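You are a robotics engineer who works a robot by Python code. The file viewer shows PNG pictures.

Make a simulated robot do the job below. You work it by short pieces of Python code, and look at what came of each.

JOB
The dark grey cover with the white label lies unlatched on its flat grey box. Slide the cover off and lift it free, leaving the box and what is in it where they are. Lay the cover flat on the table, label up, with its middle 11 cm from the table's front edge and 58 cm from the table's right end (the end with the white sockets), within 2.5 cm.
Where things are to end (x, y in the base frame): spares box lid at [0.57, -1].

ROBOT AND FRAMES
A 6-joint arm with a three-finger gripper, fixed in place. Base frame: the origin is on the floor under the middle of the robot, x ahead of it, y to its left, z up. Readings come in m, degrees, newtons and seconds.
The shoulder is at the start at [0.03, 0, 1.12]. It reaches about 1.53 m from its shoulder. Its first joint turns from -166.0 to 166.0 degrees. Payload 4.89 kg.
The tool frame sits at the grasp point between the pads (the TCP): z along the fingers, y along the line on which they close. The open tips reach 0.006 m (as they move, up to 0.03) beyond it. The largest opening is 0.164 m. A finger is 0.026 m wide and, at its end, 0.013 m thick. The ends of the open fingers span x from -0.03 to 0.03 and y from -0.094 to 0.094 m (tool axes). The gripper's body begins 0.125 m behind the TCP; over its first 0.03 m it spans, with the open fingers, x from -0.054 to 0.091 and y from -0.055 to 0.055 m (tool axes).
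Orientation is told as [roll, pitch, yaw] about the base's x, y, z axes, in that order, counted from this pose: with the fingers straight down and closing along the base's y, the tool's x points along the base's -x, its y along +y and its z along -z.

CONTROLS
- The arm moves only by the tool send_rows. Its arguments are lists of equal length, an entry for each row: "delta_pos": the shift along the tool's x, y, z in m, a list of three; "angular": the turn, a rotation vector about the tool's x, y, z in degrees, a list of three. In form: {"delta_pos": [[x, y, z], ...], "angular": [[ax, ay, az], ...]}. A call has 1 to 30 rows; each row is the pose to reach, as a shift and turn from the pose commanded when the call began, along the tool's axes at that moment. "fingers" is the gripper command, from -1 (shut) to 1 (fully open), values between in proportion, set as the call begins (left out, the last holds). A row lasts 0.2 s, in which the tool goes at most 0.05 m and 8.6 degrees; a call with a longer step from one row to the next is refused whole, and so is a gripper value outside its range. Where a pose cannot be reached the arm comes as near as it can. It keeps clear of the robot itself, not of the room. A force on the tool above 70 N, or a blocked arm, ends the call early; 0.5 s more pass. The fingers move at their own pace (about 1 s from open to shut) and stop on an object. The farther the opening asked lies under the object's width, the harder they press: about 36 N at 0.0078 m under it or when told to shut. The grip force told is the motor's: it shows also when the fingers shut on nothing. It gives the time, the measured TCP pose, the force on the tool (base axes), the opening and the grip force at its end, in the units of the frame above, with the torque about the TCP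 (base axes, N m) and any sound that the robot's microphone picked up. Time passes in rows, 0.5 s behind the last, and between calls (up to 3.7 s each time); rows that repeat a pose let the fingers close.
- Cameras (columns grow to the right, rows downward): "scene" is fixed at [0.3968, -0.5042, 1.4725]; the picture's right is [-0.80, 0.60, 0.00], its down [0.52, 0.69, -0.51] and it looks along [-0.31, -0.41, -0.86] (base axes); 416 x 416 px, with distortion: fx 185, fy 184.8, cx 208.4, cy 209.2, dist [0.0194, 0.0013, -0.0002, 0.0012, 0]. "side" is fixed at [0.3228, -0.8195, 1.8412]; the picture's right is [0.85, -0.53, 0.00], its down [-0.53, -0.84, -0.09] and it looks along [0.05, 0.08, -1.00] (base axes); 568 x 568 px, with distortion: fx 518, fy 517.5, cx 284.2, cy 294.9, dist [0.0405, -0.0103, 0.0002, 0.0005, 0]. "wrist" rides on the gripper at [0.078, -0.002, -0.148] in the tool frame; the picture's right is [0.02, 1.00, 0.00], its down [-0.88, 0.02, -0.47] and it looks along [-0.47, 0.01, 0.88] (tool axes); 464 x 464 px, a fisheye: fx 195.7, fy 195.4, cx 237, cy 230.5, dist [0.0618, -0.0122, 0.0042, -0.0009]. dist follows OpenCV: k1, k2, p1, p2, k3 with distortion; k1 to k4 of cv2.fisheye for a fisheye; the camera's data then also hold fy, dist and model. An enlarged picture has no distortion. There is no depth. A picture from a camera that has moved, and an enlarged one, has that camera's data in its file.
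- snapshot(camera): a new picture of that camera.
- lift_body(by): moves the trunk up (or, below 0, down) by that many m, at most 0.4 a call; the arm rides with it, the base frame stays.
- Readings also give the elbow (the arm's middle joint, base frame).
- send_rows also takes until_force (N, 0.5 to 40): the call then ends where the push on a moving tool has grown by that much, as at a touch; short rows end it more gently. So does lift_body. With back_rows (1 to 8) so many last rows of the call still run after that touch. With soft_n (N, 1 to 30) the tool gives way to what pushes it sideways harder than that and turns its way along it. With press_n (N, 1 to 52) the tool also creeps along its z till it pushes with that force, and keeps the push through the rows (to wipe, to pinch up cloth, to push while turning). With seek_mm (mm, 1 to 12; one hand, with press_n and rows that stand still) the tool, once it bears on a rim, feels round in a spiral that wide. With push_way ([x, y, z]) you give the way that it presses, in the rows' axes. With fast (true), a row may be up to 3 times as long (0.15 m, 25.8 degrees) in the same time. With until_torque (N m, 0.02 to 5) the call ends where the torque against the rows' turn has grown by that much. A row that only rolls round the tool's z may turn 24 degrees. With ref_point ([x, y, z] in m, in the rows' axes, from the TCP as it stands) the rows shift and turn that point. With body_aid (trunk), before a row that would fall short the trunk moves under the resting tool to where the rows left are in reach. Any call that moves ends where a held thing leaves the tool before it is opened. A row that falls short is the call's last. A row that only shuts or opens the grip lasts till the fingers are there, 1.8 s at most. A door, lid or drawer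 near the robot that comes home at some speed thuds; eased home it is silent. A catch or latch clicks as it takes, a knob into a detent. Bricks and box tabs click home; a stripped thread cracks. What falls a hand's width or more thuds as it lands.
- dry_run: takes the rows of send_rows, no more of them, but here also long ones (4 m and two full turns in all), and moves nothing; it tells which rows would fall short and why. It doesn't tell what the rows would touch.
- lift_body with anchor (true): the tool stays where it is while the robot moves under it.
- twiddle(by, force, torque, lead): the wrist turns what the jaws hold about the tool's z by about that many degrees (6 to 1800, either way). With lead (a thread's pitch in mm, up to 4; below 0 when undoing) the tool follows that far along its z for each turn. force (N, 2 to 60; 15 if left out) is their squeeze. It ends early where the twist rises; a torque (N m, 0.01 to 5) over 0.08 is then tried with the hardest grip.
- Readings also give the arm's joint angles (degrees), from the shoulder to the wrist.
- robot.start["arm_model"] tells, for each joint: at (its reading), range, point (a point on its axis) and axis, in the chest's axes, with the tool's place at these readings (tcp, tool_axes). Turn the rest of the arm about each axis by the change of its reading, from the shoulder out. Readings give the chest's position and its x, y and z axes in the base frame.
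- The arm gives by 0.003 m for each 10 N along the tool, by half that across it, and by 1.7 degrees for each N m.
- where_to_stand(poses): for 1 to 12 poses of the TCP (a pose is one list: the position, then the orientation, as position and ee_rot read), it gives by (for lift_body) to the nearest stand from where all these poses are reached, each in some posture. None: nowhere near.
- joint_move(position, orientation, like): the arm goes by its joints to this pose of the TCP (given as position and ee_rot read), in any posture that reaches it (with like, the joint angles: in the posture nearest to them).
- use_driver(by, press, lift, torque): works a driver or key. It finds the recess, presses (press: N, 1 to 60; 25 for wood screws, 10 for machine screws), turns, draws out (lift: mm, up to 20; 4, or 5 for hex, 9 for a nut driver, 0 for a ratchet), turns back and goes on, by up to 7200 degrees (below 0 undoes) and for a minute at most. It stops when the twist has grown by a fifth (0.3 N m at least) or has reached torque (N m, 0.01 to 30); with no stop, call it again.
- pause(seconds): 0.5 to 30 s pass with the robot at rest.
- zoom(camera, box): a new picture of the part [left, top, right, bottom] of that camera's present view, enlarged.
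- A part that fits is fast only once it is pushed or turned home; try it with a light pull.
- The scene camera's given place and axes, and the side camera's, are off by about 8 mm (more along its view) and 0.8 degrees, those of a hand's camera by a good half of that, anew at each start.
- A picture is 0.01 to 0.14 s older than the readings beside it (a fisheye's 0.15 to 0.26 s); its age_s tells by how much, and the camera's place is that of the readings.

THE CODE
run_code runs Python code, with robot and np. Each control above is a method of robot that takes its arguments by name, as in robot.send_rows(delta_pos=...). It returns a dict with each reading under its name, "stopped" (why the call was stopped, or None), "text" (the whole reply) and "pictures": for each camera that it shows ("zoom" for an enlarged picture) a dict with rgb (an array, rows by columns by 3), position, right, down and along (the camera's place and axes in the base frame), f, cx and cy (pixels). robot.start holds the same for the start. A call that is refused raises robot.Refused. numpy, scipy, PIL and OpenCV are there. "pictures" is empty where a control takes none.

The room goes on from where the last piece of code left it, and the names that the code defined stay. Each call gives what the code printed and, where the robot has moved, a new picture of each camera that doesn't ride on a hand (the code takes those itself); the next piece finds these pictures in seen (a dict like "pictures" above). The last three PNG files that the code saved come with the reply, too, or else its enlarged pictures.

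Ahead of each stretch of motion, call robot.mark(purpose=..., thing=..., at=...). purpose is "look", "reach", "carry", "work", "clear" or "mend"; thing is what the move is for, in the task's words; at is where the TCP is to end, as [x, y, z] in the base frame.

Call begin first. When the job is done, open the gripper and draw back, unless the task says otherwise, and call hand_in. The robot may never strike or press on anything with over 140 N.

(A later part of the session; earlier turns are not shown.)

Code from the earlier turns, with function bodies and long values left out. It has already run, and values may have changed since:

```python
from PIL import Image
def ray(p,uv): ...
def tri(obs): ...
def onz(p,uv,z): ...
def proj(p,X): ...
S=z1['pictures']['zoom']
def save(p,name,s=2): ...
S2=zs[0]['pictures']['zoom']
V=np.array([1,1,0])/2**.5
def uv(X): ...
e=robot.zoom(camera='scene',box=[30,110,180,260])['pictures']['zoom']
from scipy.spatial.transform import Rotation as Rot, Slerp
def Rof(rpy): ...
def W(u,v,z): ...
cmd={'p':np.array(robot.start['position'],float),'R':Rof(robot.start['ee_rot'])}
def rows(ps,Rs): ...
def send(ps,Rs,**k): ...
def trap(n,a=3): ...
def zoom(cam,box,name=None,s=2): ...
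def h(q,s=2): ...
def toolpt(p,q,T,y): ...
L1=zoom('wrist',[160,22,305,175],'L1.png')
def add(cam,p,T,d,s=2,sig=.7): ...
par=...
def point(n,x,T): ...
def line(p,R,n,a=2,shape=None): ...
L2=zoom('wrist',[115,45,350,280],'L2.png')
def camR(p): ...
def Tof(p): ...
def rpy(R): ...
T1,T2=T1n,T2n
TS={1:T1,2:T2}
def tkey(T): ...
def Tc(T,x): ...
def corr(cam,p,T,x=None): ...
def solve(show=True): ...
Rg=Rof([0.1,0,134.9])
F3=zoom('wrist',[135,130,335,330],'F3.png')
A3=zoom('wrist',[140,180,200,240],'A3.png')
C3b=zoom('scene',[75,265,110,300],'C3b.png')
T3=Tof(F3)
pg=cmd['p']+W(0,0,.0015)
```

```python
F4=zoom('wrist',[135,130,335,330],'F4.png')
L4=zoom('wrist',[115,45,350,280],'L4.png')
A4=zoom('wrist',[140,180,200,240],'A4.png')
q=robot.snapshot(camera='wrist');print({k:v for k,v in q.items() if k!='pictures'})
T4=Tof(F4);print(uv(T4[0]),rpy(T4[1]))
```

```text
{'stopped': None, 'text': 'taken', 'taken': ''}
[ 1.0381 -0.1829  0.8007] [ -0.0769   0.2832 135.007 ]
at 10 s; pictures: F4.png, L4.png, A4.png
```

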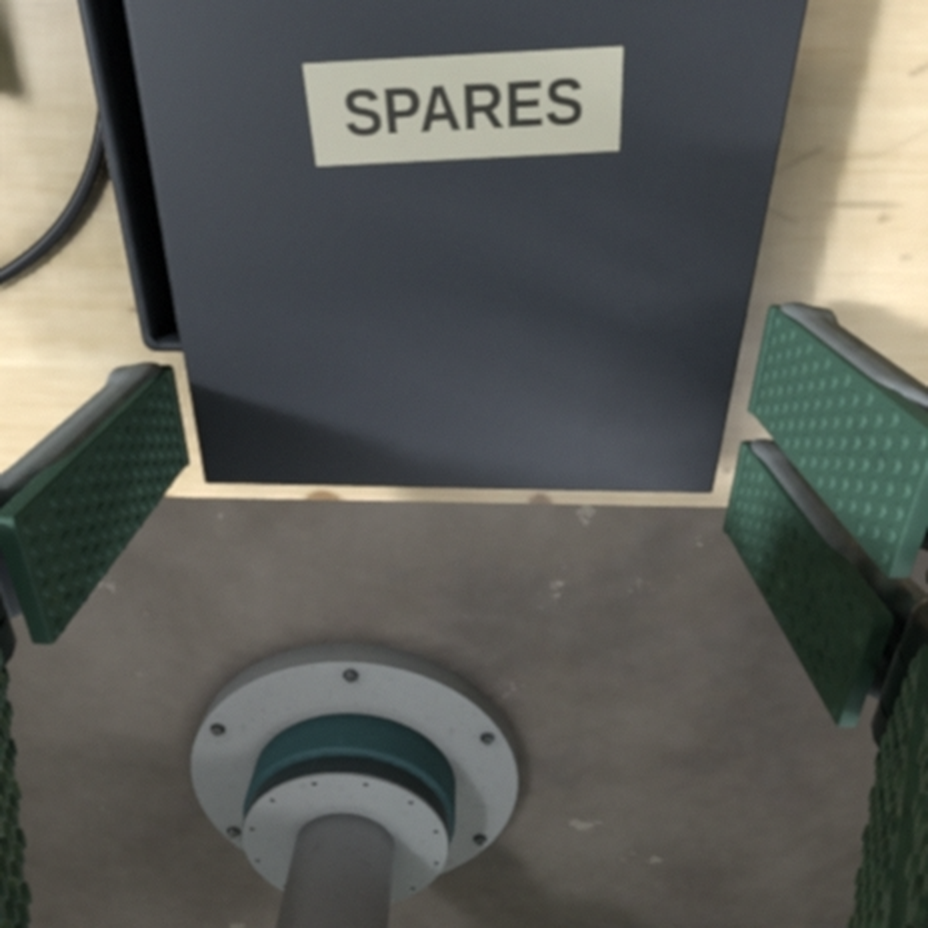

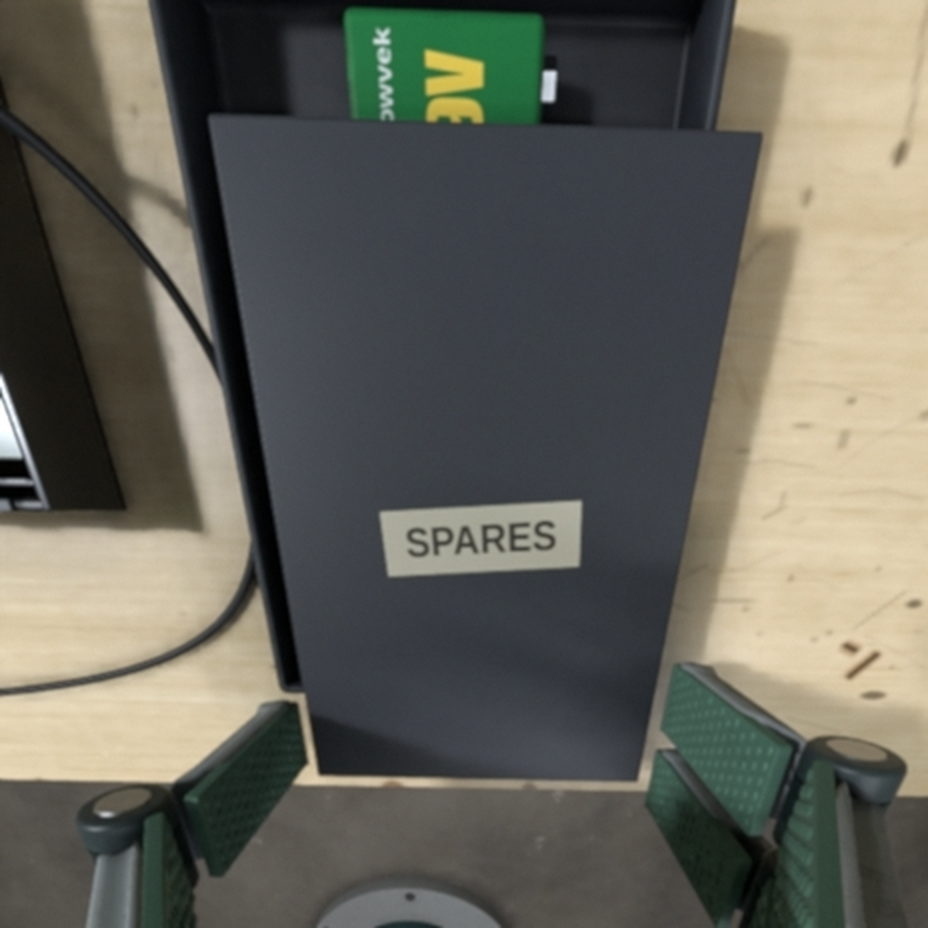

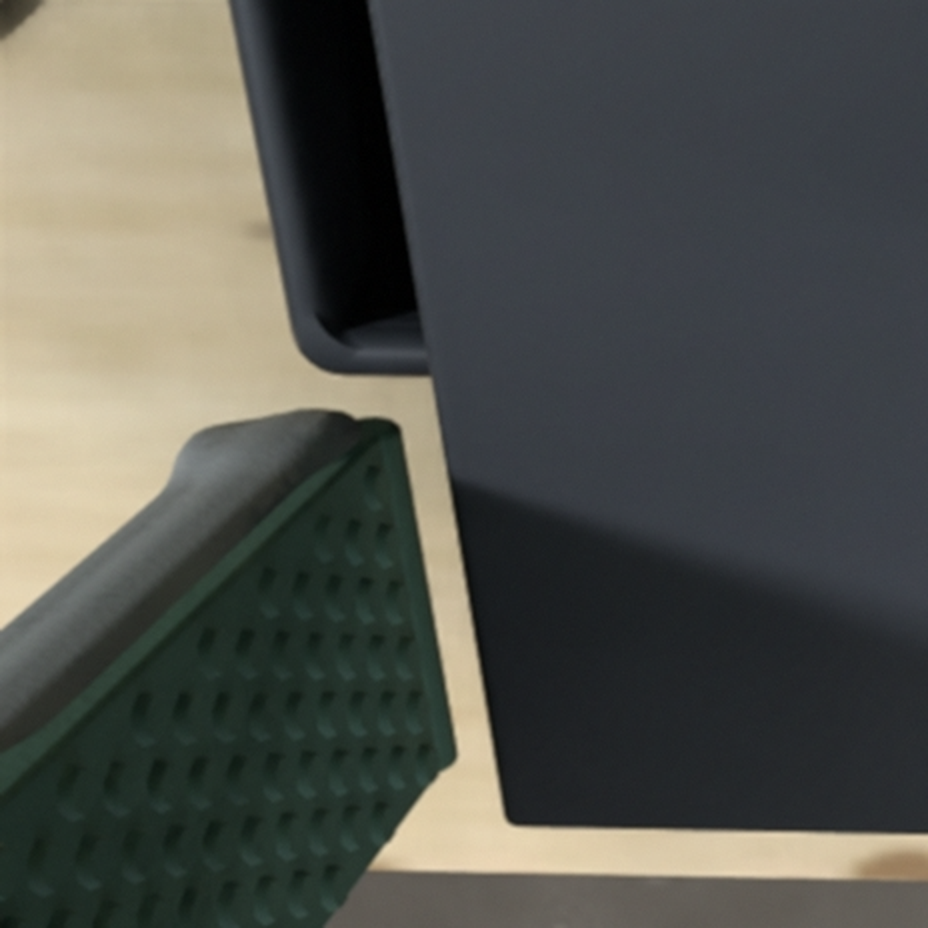

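```python
C4=zoom('scene',[75,265,110,300],'C4.png')
S4=zoom('side',[385,275,465,355],'S4.png',1)
```

```text
at 10 s; pictures: C4.png, S4.png
```

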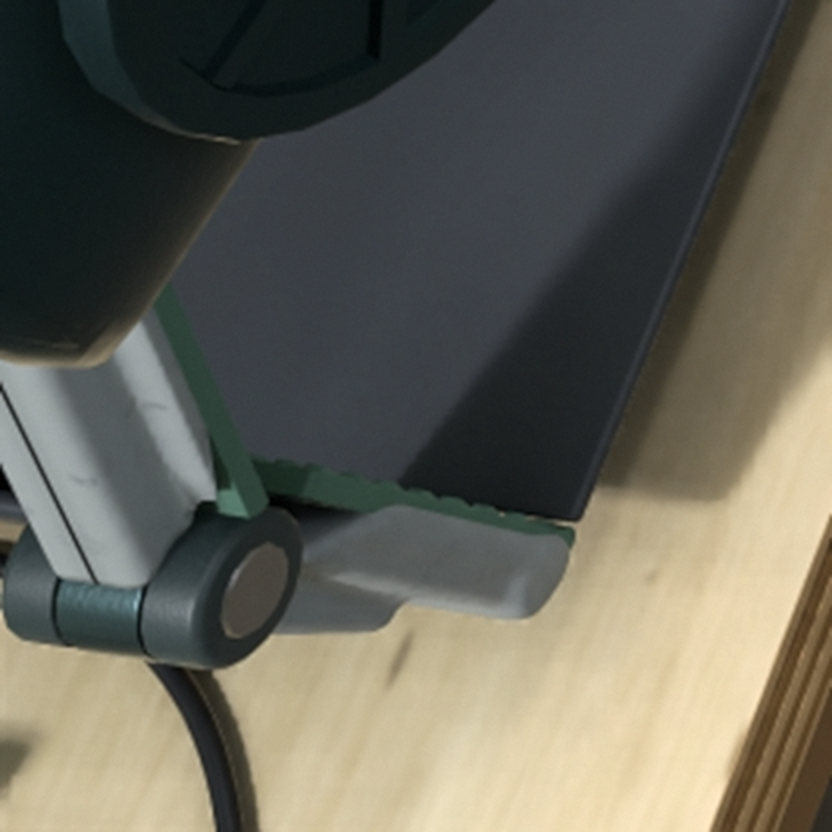

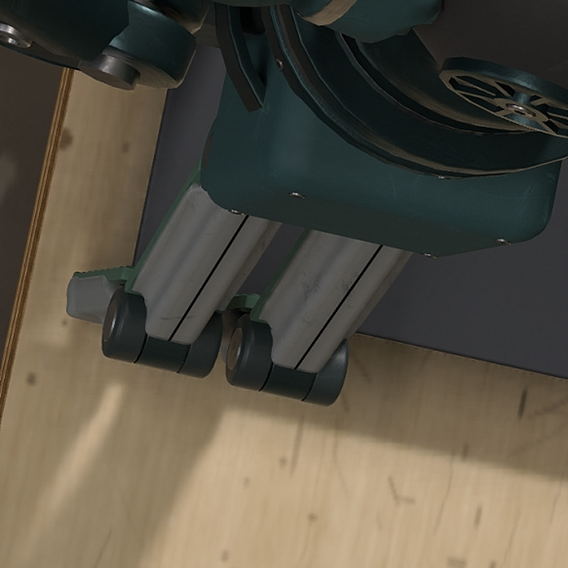

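```python
p0=cmd['p'].copy()
way=[(0,-.003,.001),(0,-.010,.0012),(0,-.020,.0012),(0,-.030,.0015),(0,-.038,.004),(0,-.043,.010),(0,-.045,.015)]
ps=[p0+W(*w) for w in way]
robot.mark(purpose='work',thing='dark grey cover',at=ps[-1].tolist())
r5=send(ps,[Rg]*len(ps))
F5=zoom('wrist',[135,130,335,330],'F5.png')
L5=zoom('wrist',[100,30,370,300],'L5.png')
S5=zoom('side',[390,230,530,370],'S5.png',1)
```

```text
time: 11.8
position: [0.5765, -0.8939, 0.8162]
ee_rot: [0.2, 0.0, 135.2]
ft_force: [-0.3, 0.2, -0.3]
wrist_torque: [-0.01, 0.0, 0.01]
opening: 0.1247
grasp_force: 32.0
joint angles: [58.6, 58.1, 0.0, 125.9, -0.1, 89.9, 166.3]
elbow: [0.2929, -0.4293, 1.4325]
joints allow a turn about the tool's z of: [0.0, -330.0]
trunk travel left (down, up): [-0.167, 0.223]
chest position: [0.0005, -0.0009, 1.1204]
chest axes: [[1.0, 0.0, 0.0], [0.0, 1.0, -0.0001], [0.0, 0.0001, 1.0]]
uv [ 1.0397 -0.2244  0.8162]
at 12 s; pictures: scene, side, F5.png, L5.png, S5.png
```

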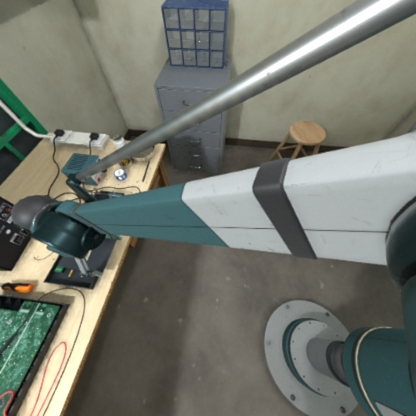

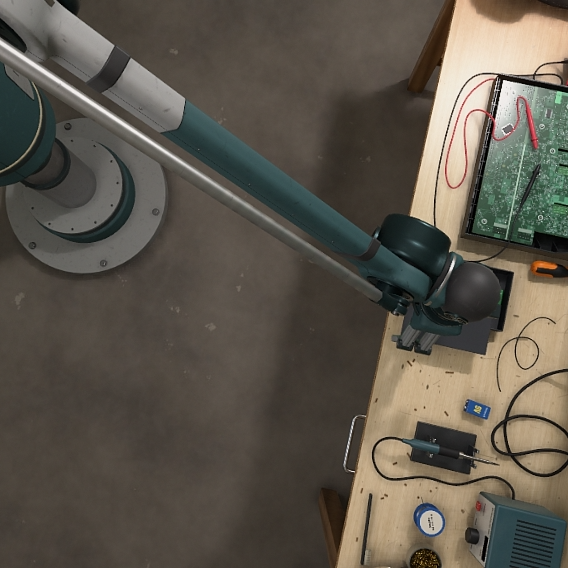

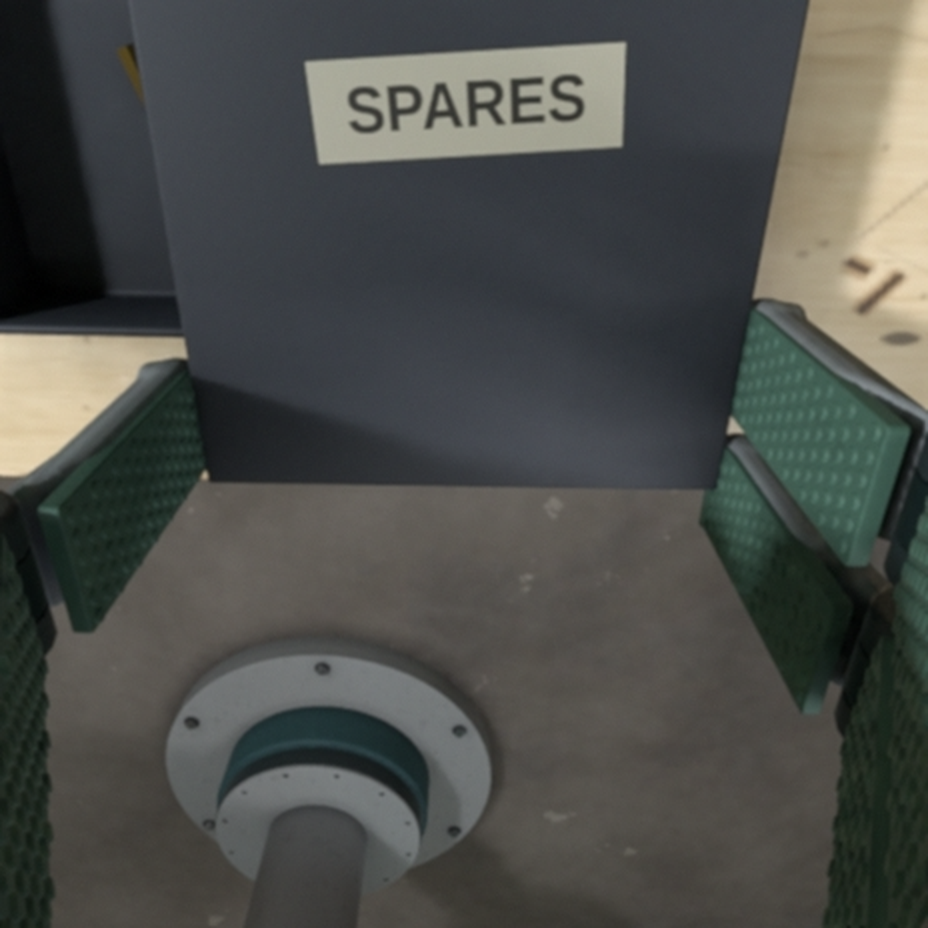

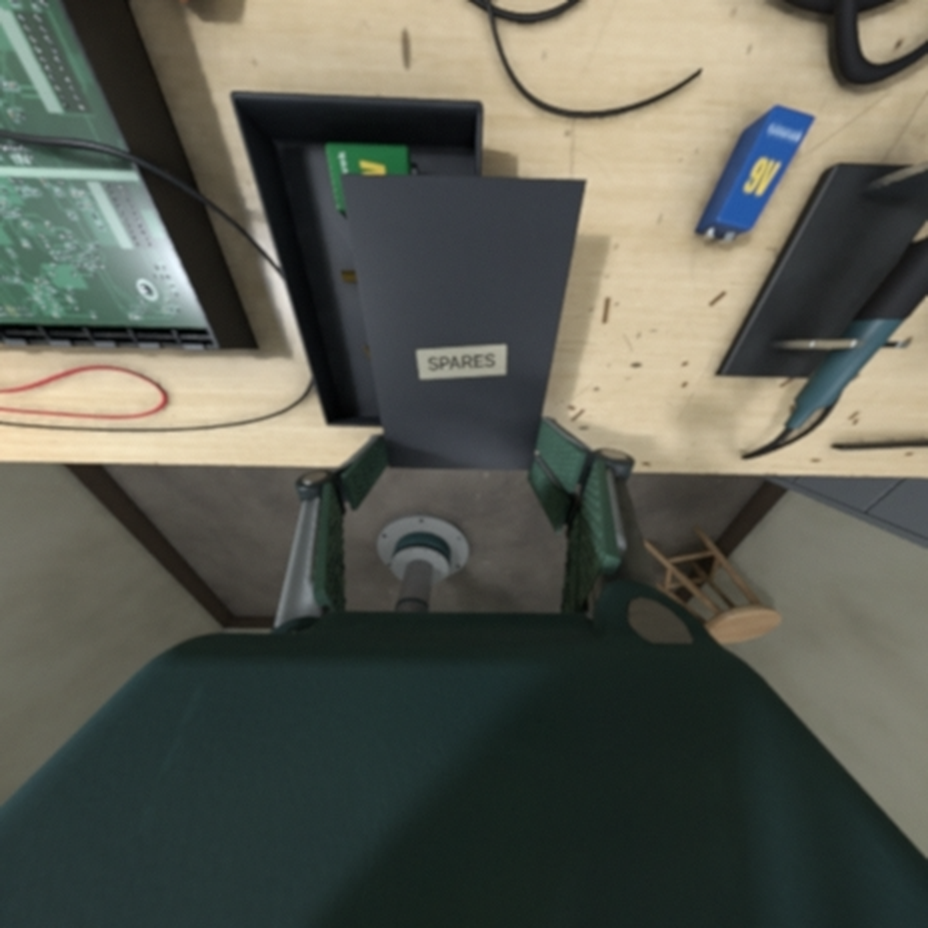

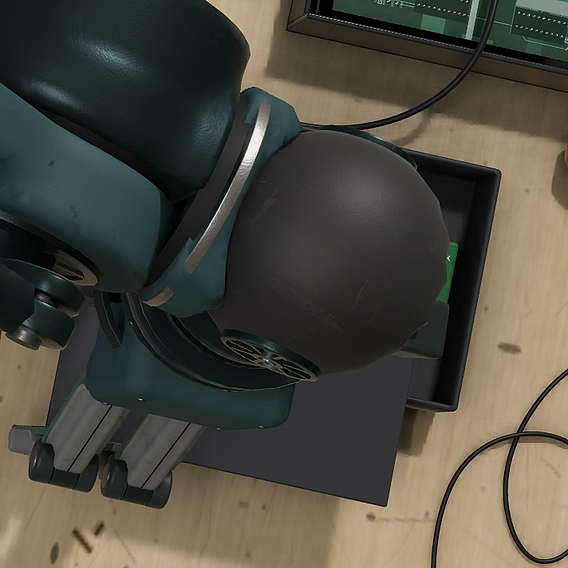

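```python
S2c=corr('side',S2,None)
print('blue batt',[uv(onz(S2c,q,par['zt'][0]+.017)) for q in [(366,310),(357,315)]],uv(onz(S2c,(357,314),par['zt'][0])))
print('edge',[uv(onz(S2c,q,par['zt'][0])) for q in [(157,0),(98,283)]],'end',uv(onz(corr('scene',e,None),(742/2,187/2),par['zt'][0])))
u0,v0,z0=uv(cmd['p']);vt=-.3055
Rp=Rot.from_rotvec(V*np.radians(1.2)).as_matrix()@Rg
way=[(v0-.008,z0),(v0-.024,z0+.001),(v0-.044,z0+.001),(v0-.062,z0),(vt+.005,z0-.003),(vt,.806),(vt,.797),(vt,.789),(vt,.785)]
ps=[W(u0,v,z) for v,z in way]
sl=Slerp([0,1],Rot.from_matrix([Rg,Rp]));Rs=[sl(t).as_matrix() for t in np.linspace(0,1,len(ps)+1)[1:]]
robot.mark(purpose='carry',thing='dark grey cover',at=W(u0,vt,.777).tolist())
r6=send(ps,Rs)
L6=zoom('wrist',[120,40,400,270],'L6.png')
S6=zoom('side',[370,290,510,430],'S6.png',2)
C6=zoom('scene',[60,230,125,295],'C6.png')
```

```text
blue batt [array([ 1.1858, -0.3802,  0.7737]), array([ 1.1802, -0.385 ,  0.7737])] [ 1.1861 -0.3849  0.7567]
edge [array([ 1.0011, -0.1946,  0.7567]), array([ 1.0007, -0.404 ,  0.7567])] end [ 0.9966 -0.8824  0.7567]
time: 14.0
position: [0.5182, -0.9511, 0.7852]
ee_rot: [0.1, -1.3, 135.0]
ft_force: [0.1, 0.8, -0.8]
wrist_torque: [-0.01, -0.01, 0.01]
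opening: 0.1247
grasp_force: 32.1
joint angles: [62.7, 62.5, 0.0, 124.8, -0.5, 91.2, 162.2]
elbow: [0.2707, -0.4708, 1.3952]
joints allow a turn about the tool's z of: [10.0, -330.0]
trunk travel left (down, up): [-0.167, 0.223]
chest position: [0.0005, -0.001, 1.1204]
chest axes: [[1.0, 0.0, 0.0], [0.0, 1.0, 0.0], [0.0, 0.0, 1.0]]
uv [ 1.039  -0.3061  0.7852]
at 14 s; pictures: scene, side, L6.png, S6.png, C6.png
```

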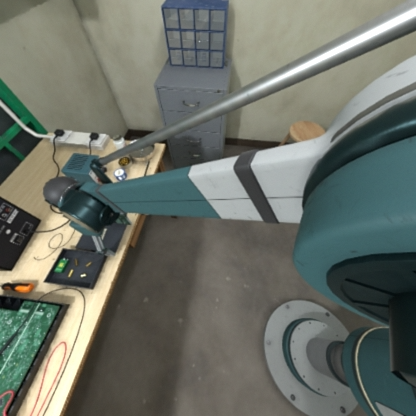

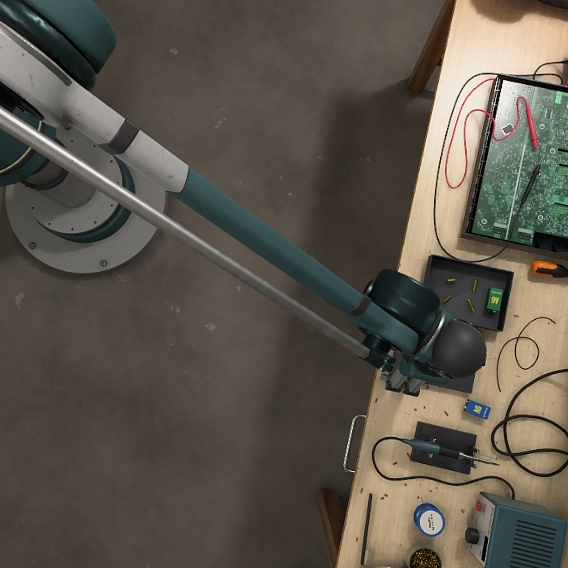

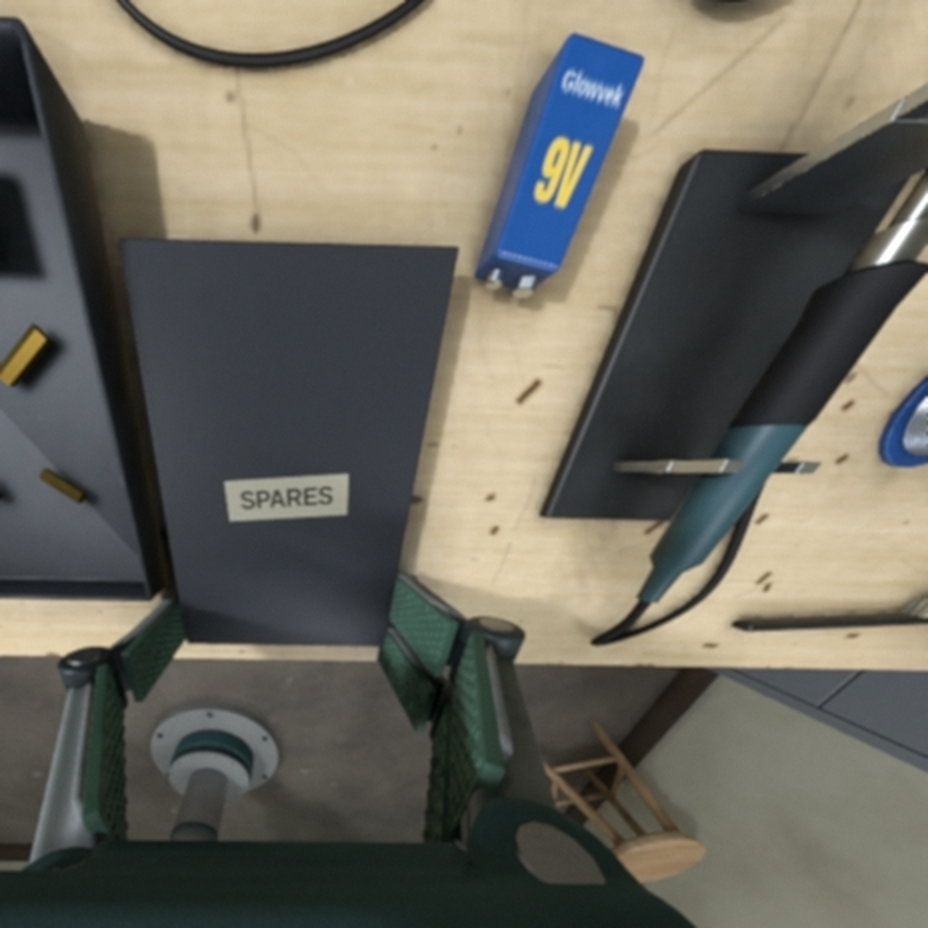

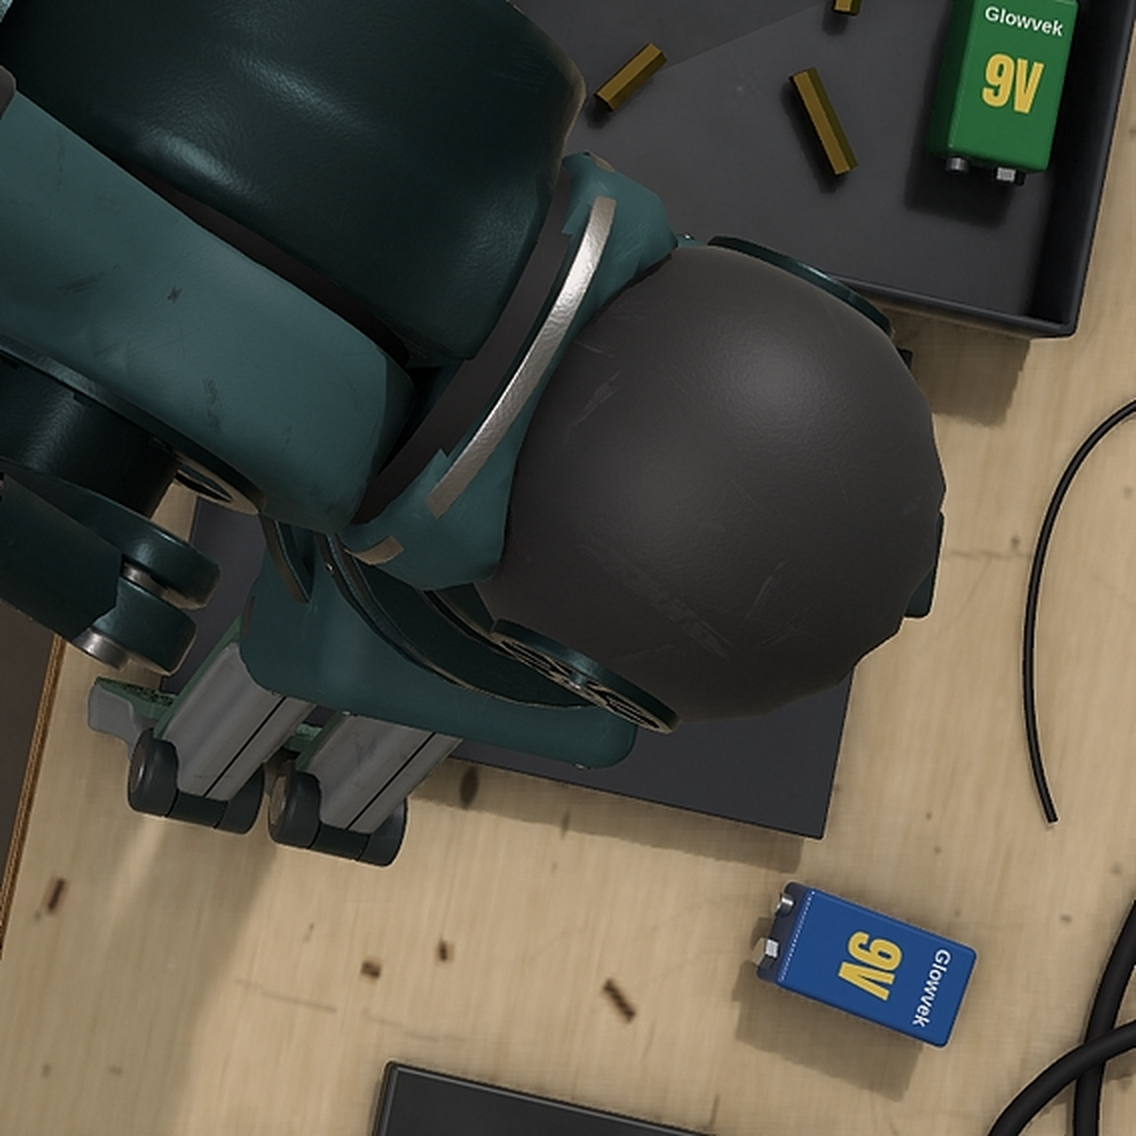

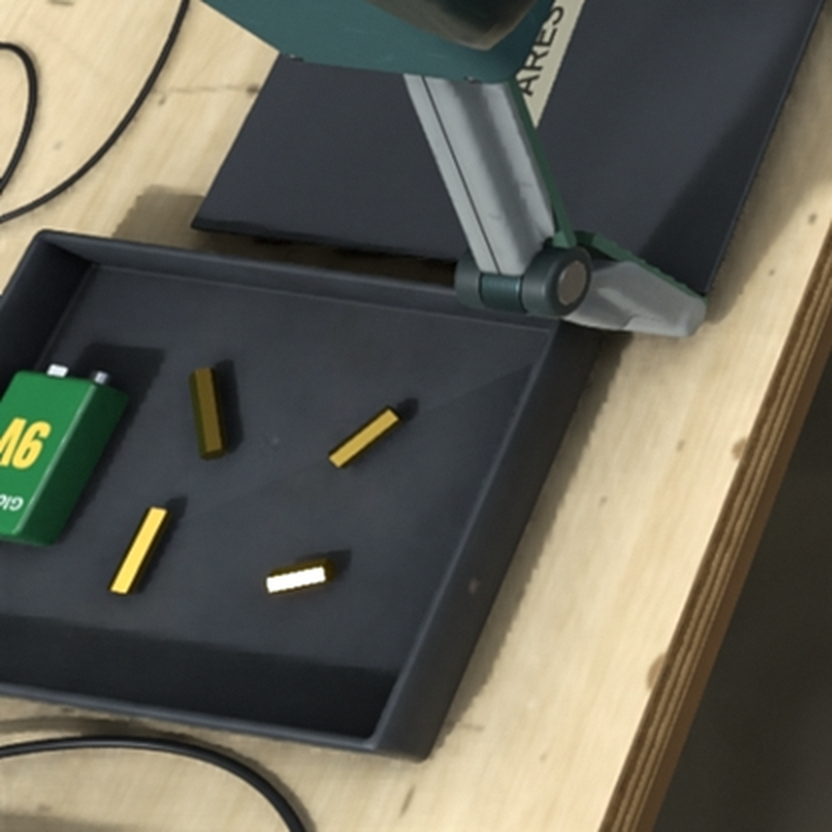

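```python
zz=[.783,.781,.7795,.778,.777,.776,.775,.774,.773,.772,.771]
ps=[W(u0,vt,z) for z in zz]
robot.mark(purpose='carry',thing='dark grey cover',at=W(u0,vt,.777).tolist())
r7=send(ps,[Rp]*len(ps),until_force=3)
L7=zoom('wrist',[115,45,350,280],'L7.png')
A7=zoom('wrist',[125,170,200,245],'A7.png')
C7=zoom('scene',[65,220,125,280],'C7.png')
```

```text
time: 15.3
position: [0.5198, -0.9495, 0.782]
ee_rot: [0.0, -1.2, 135.1]
ft_force: [-0.8, 0.6, 0.3]
wrist_torque: [-0.02, 0.03, -0.01]
opening: 0.1247
grasp_force: 32.2
joint angles: [62.6, 62.7, 0.0, 125.1, -0.5, 91.1, 162.3]
elbow: [0.2704, -0.4674, 1.3956]
joints allow a turn about the tool's z of: [10.0, -330.0]
trunk travel left (down, up): [-0.168, 0.222]
chest position: [0.0005, -0.001, 1.1204]
chest axes: [[1.0, 0.0, 0.0], [0.0, 1.0, 0.0], [0.0, 0.0, 1.0]]
stopped in row 4: the force on the tool changed by as much as was asked; the commanded pose now lies on the row's line, as far along as the tool got
uv [ 1.039  -0.3038  0.782 ]
at 15 s; pictures: scene, side, L7.png, A7.png, C7.png
```

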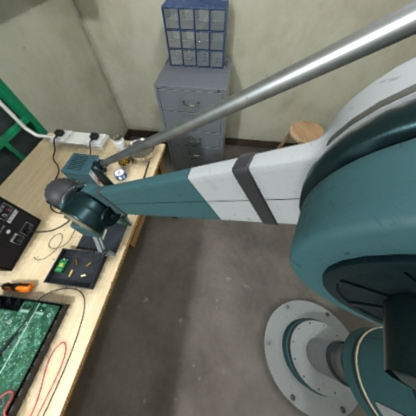

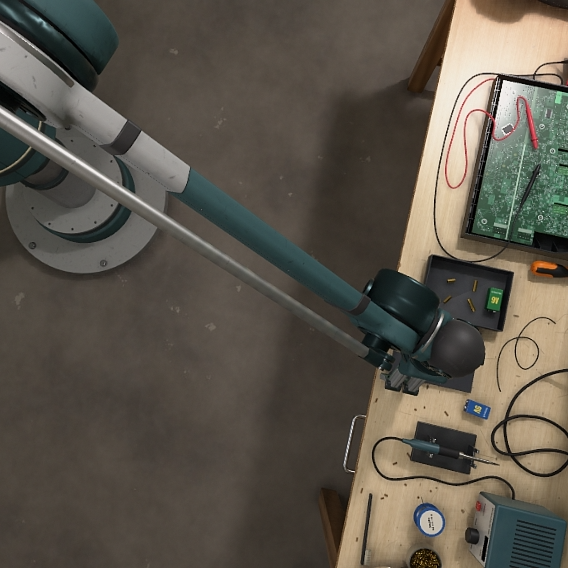

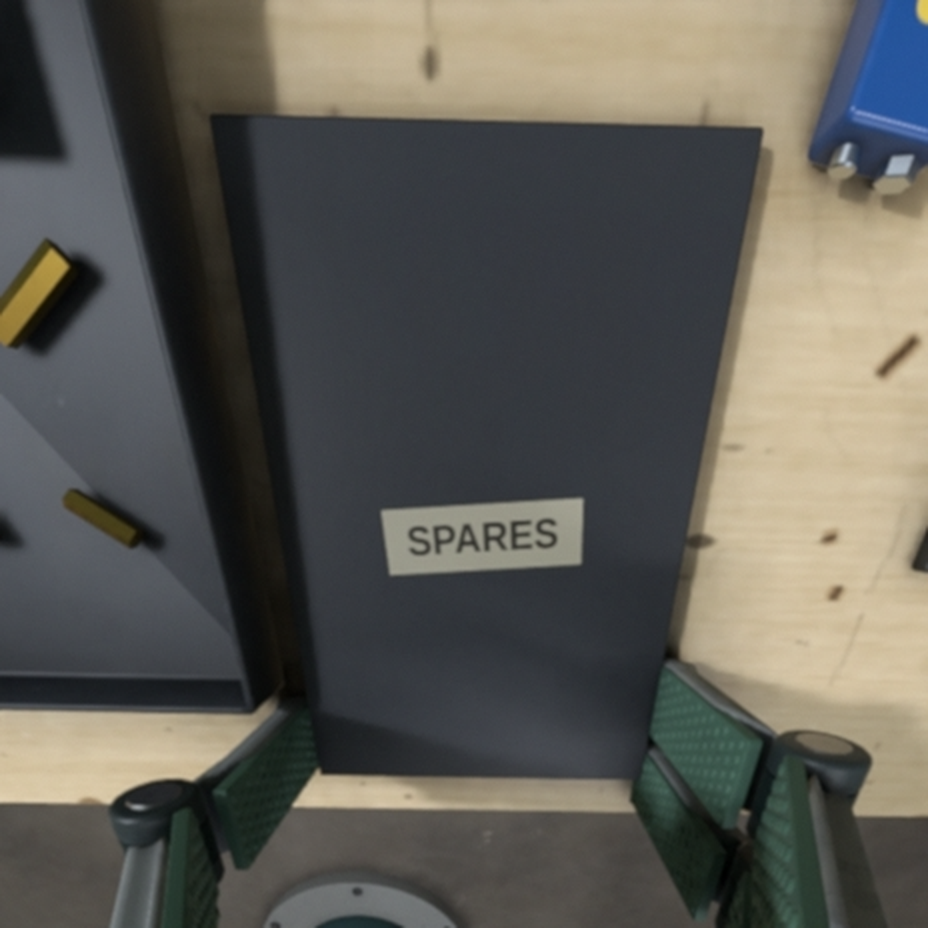

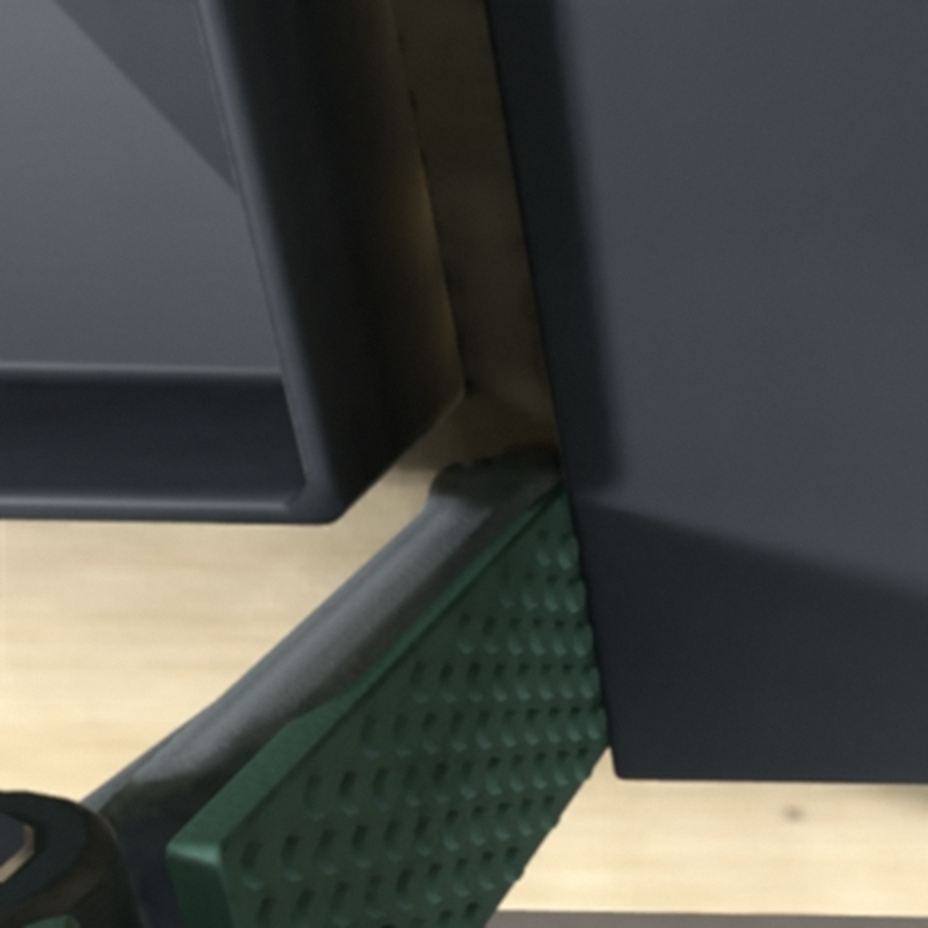

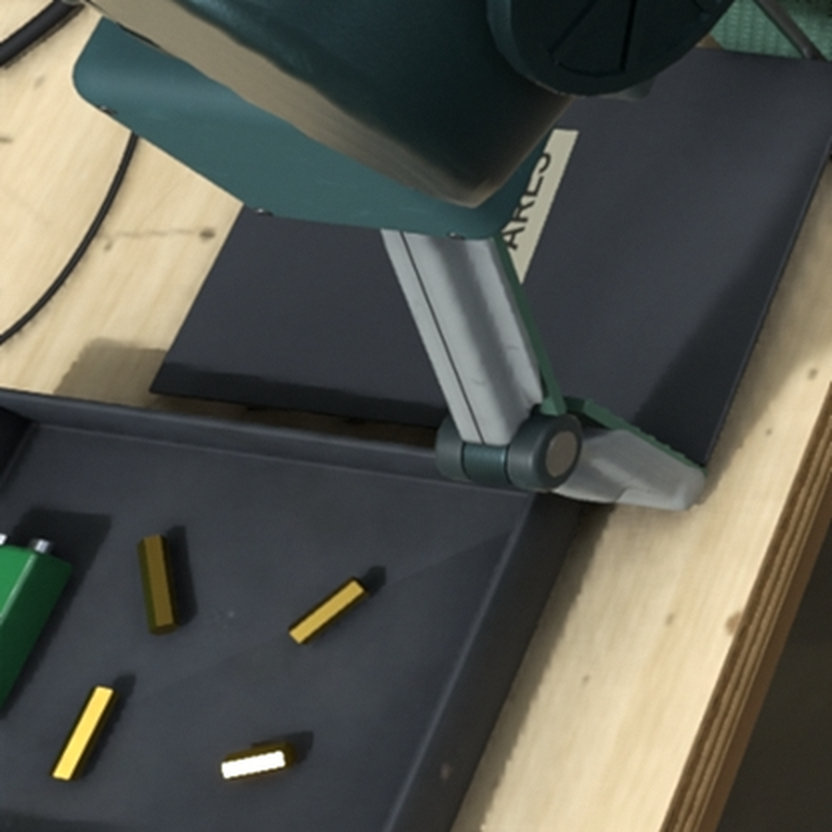

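```python
T7=Tof(L7);TS[7]=T7
add('wrist',L7,T7,dict(t4=(898,356),t6=(828,537),t7=(835,593),t8=(699,541),t9=(430,62)))
add('side',S6,None,dict(t4=(619,1000),t6=(443,951),t7=(370,969),t8=(469,787)),2,1)
add('side',S2,None,dict(t9=(402,192)),1,1)
add('wrist',L1,T1,dict(t9=(799,319)));add('wrist',L2,T2,dict(t9=(855,200)))
add('wrist',A7,T7,dict(bFR=(341,523)),2,3)
sm=solve()
Tt=Tc(T7,par);print('tcp',uv(Tt[0]),'tip z',Tt[0][2]-par['tip2'][0]-.0032,'table',par['zt'])
Lc=corr('wrist',L7,T7)
for z in (.760,.763,.766):
    c=[uv(onz(Lc,h(q),z)) for q in [(211,114),(763,128),(321,773)]];print(z,np.linalg.norm(c[0]-c[1]),c)
Ac=corr('wrist',A7,T7);o,d=ray(Ac,h((464,392)));b=point('bFR',par,None);t=(b[:2]-o[:2])@d[:2]/(d[:2]@d[:2]);print('box foot',uv(o+t*d))
```

```text
side [ 0.0033  0.0053 -0.0089 -0.0024  0.0081 -0.0051] +- [0.0049 0.0057 0.0052 0.005  0.0045 0.004 ]
scene [-0.0056  0.0004 -0.0002  0.0002 -0.0095  0.0007] +- [0.0028 0.0031 0.0043 0.0037 0.0033 0.0041]
wrist [-0.0005  0.002  -0.0019 -0.0034 -0.007   0.0003] +- [0.0008 0.0008 0.0037 0.0035 0.004  0.0019]
lid [ 1.1067 -0.1811  0.7866 -0.0003  0.1682  0.1236] +- [0.001  0.0009 0.0041 0.004  0.0009 0.0006]
box [ 1.1391 -0.1715 -0.003 ] +- [0.001  0.001  0.0042]
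zt [0.7569] +- [0.0042]
fg [0.0127 0.017  0.    ] +- [0.0001 0.0001 0.0003]
tip1 [0.0157] +- [0.0039]
tip2 [0.0177] +- [0.0039]
e1 [-0.0015  0.0025  0.0004  0.0074  0.0039  0.0132] +- [0.0009 0.001  0.001  0.0044 0.0038 0.0037]
e2 [-0.0001 -0.0014  0.0003  0.0002 -0.0009 -0.0018] +- [0.0009 0.0009 0.0008 0.004  0.0041 0.0037]
e3 [ 0.0015 -0.0004  0.0001 -0.0005 -0.0047 -0.0063] +- [0.0009 0.0009 0.0009 0.0055 0.0059 0.004 ]
e7 [ 0.0002 -0.0004 -0.0005  0.0007 -0.0017 -0.0014] +- [0.0009 0.001  0.001  0.0059 0.0051 0.004 ]
rms 0.6648240732964569 [('side', 'lFL', array([2.2, 1.2])), ('scene', 'f1_1', array([4.2, 0.4])), ('scene', 'f2_1', array([-2.4, -1. ]))]
tcp [ 1.0376 -0.3058  0.7804] tip z 0.7594475009662487 table [0.7569]
0.76 0.12518929718654728 [array([ 1.1912, -0.2426,  0.76  ]), array([ 1.192 , -0.3677,  0.76  ]), array([ 1.0184, -0.2414,  0.76  ])]
0.763 0.12295584223641212 [array([ 1.1899, -0.2437,  0.763 ]), array([ 1.1907, -0.3666,  0.763 ]), array([ 1.0202, -0.2425,  0.763 ])]
0.766 0.12072238728627696 [array([ 1.1886, -0.2448,  0.766 ]), array([ 1.1894, -0.3655,  0.766 ]), array([ 1.022 , -0.2437,  0.766 ])]
box foot [ 1.0553 -0.2326  0.7573]
at 15 s; pictures: none, as the robot has not moved
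```

```python
Rq=Rot.from_rotvec(V*np.radians(.9)).as_matrix()@cmd['R']
pq=cmd['p']+W(0,0,-.0007)
robot.mark(purpose='clear',thing='dark grey cover',at=pq.tolist())
r8=send([pq]*4,[Rq]*4,fingers=2*.137/.164-1)
L8=zoom('wrist',[115,45,350,280],'L8.png')
C8=zoom('scene',[65,220,125,280],'C8.png')
```

```text
time: 16.2
position: [0.5188, -0.9506, 0.7802]
ee_rot: [0.2, -2.2, 135.2]
ft_force: [0.5, 0.1, 0.5]
mean force: [0.1, -0.03, 0.15]
wrist_torque: [0.01, -0.01, -0.02]
opening: 0.1366
grasp_force: 0.0
joint angles: [62.6, 63.1, 0.0, 124.7, -0.9, 91.9, 162.3]
elbow: [0.2701, -0.4708, 1.3889]
joints allow a turn about the tool's z of: [10.0, -330.0]
trunk travel left (down, up): [-0.168, 0.222]
chest position: [0.0005, -0.001, 1.1204]
chest axes: [[1.0, 0.0, 0.0], [0.0, 1.0, 0.0], [0.0, 0.0, 1.0]]
uv [ 1.039  -0.3053  0.7802]
at 16 s; pictures: scene, side, L8.png, C8.png
```

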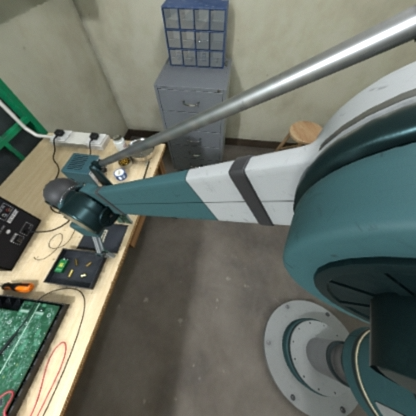

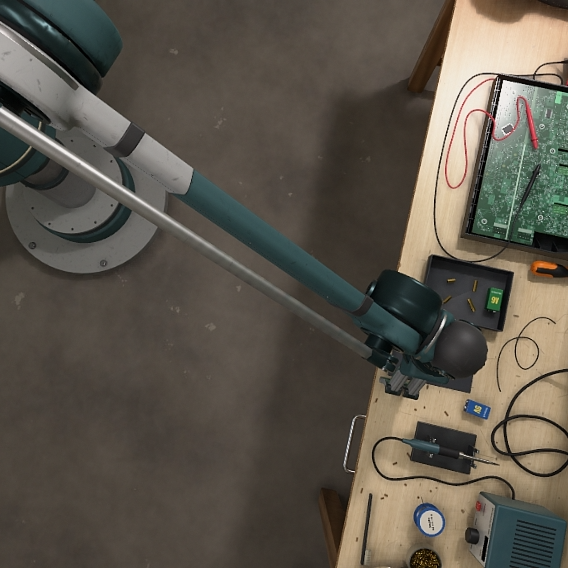

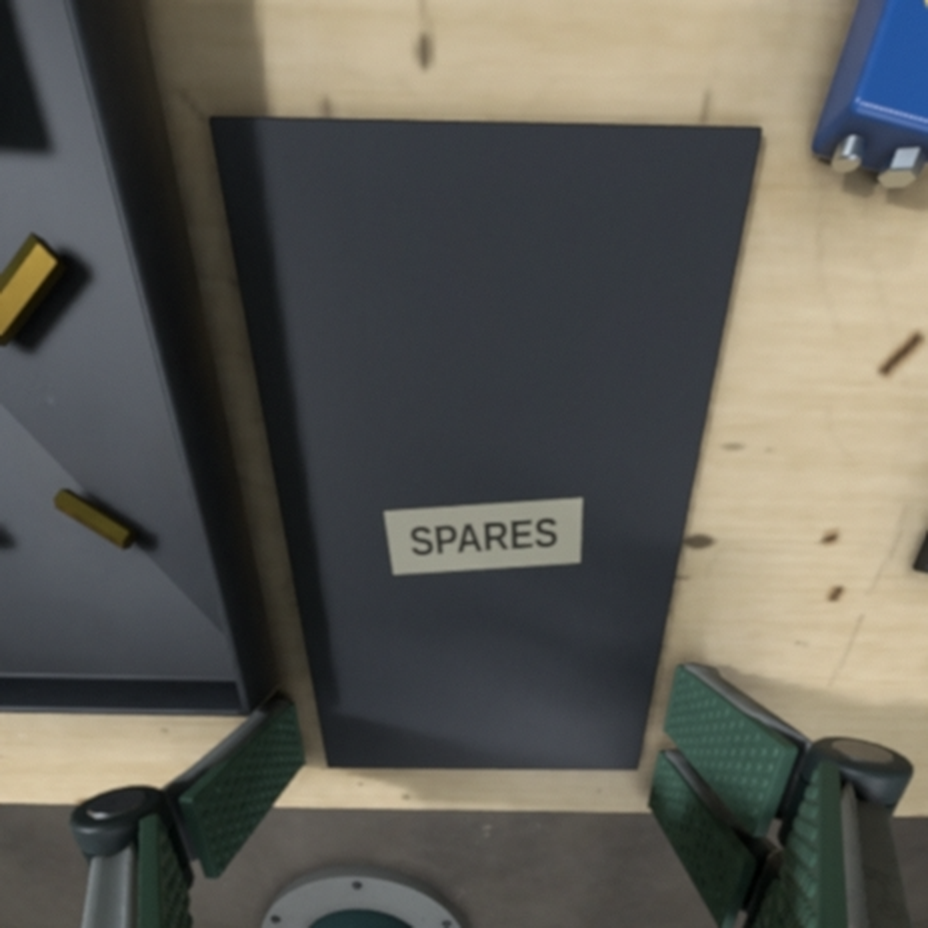

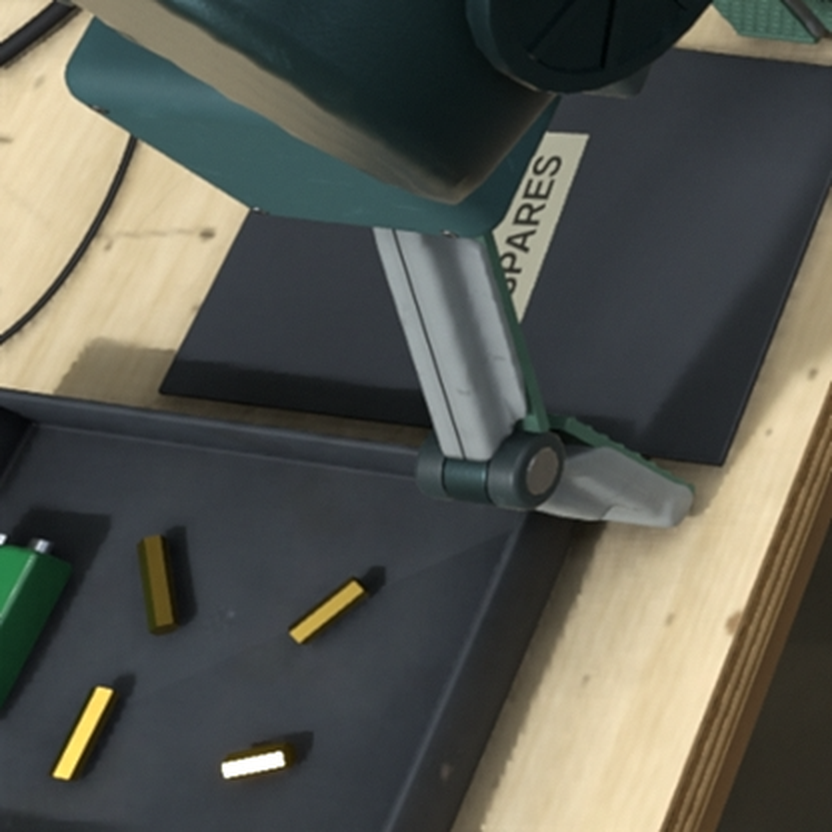

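```python
pe=W(.88,-.3055,.94)
robot.mark(purpose='clear',thing='dark grey cover',at=pe.tolist())
r9=send(*line(pe,Rg,9,2,lambda t:np.array([.35*t+.65*t*t]*2+[t*(1.4-.4*t)])),fingers=1)
S9=zoom('side',[360,240,540,420],'S9.png',2)
S9b=zoom('side',[390,230,530,370])
Image.fromarray(np.hstack([S['rgb'],S9b['rgb']])).save('cmp.png')
C9=zoom('scene',[40,205,135,300],'C9.png')
```

```text
time: 18.5
position: [0.406, -0.8385, 0.9392]
ee_rot: [0.3, 0.4, 134.7]
ft_force: [-0.5, -0.5, -0.4]
wrist_torque: [0.02, 0.0, -0.03]
opening: 0.1635
grasp_force: 0.0
joint angles: [65.8, 40.4, 0.0, 127.8, -0.2, 89.6, 159.5]
elbow: [0.1892, -0.3505, 1.5732]
joints allow a turn about the tool's z of: [10.0, -330.0]
trunk travel left (down, up): [-0.168, 0.222]
chest position: [0.0005, -0.0011, 1.1203]
chest axes: [[1.0, 0.0, -0.0001], [0.0, 1.0, 0.0001], [0.0001, -0.0001, 1.0]]
uv [ 0.88   -0.3058  0.9392]
at 18 s; pictures: scene, side, S9.png, cmp.png, C9.png
```

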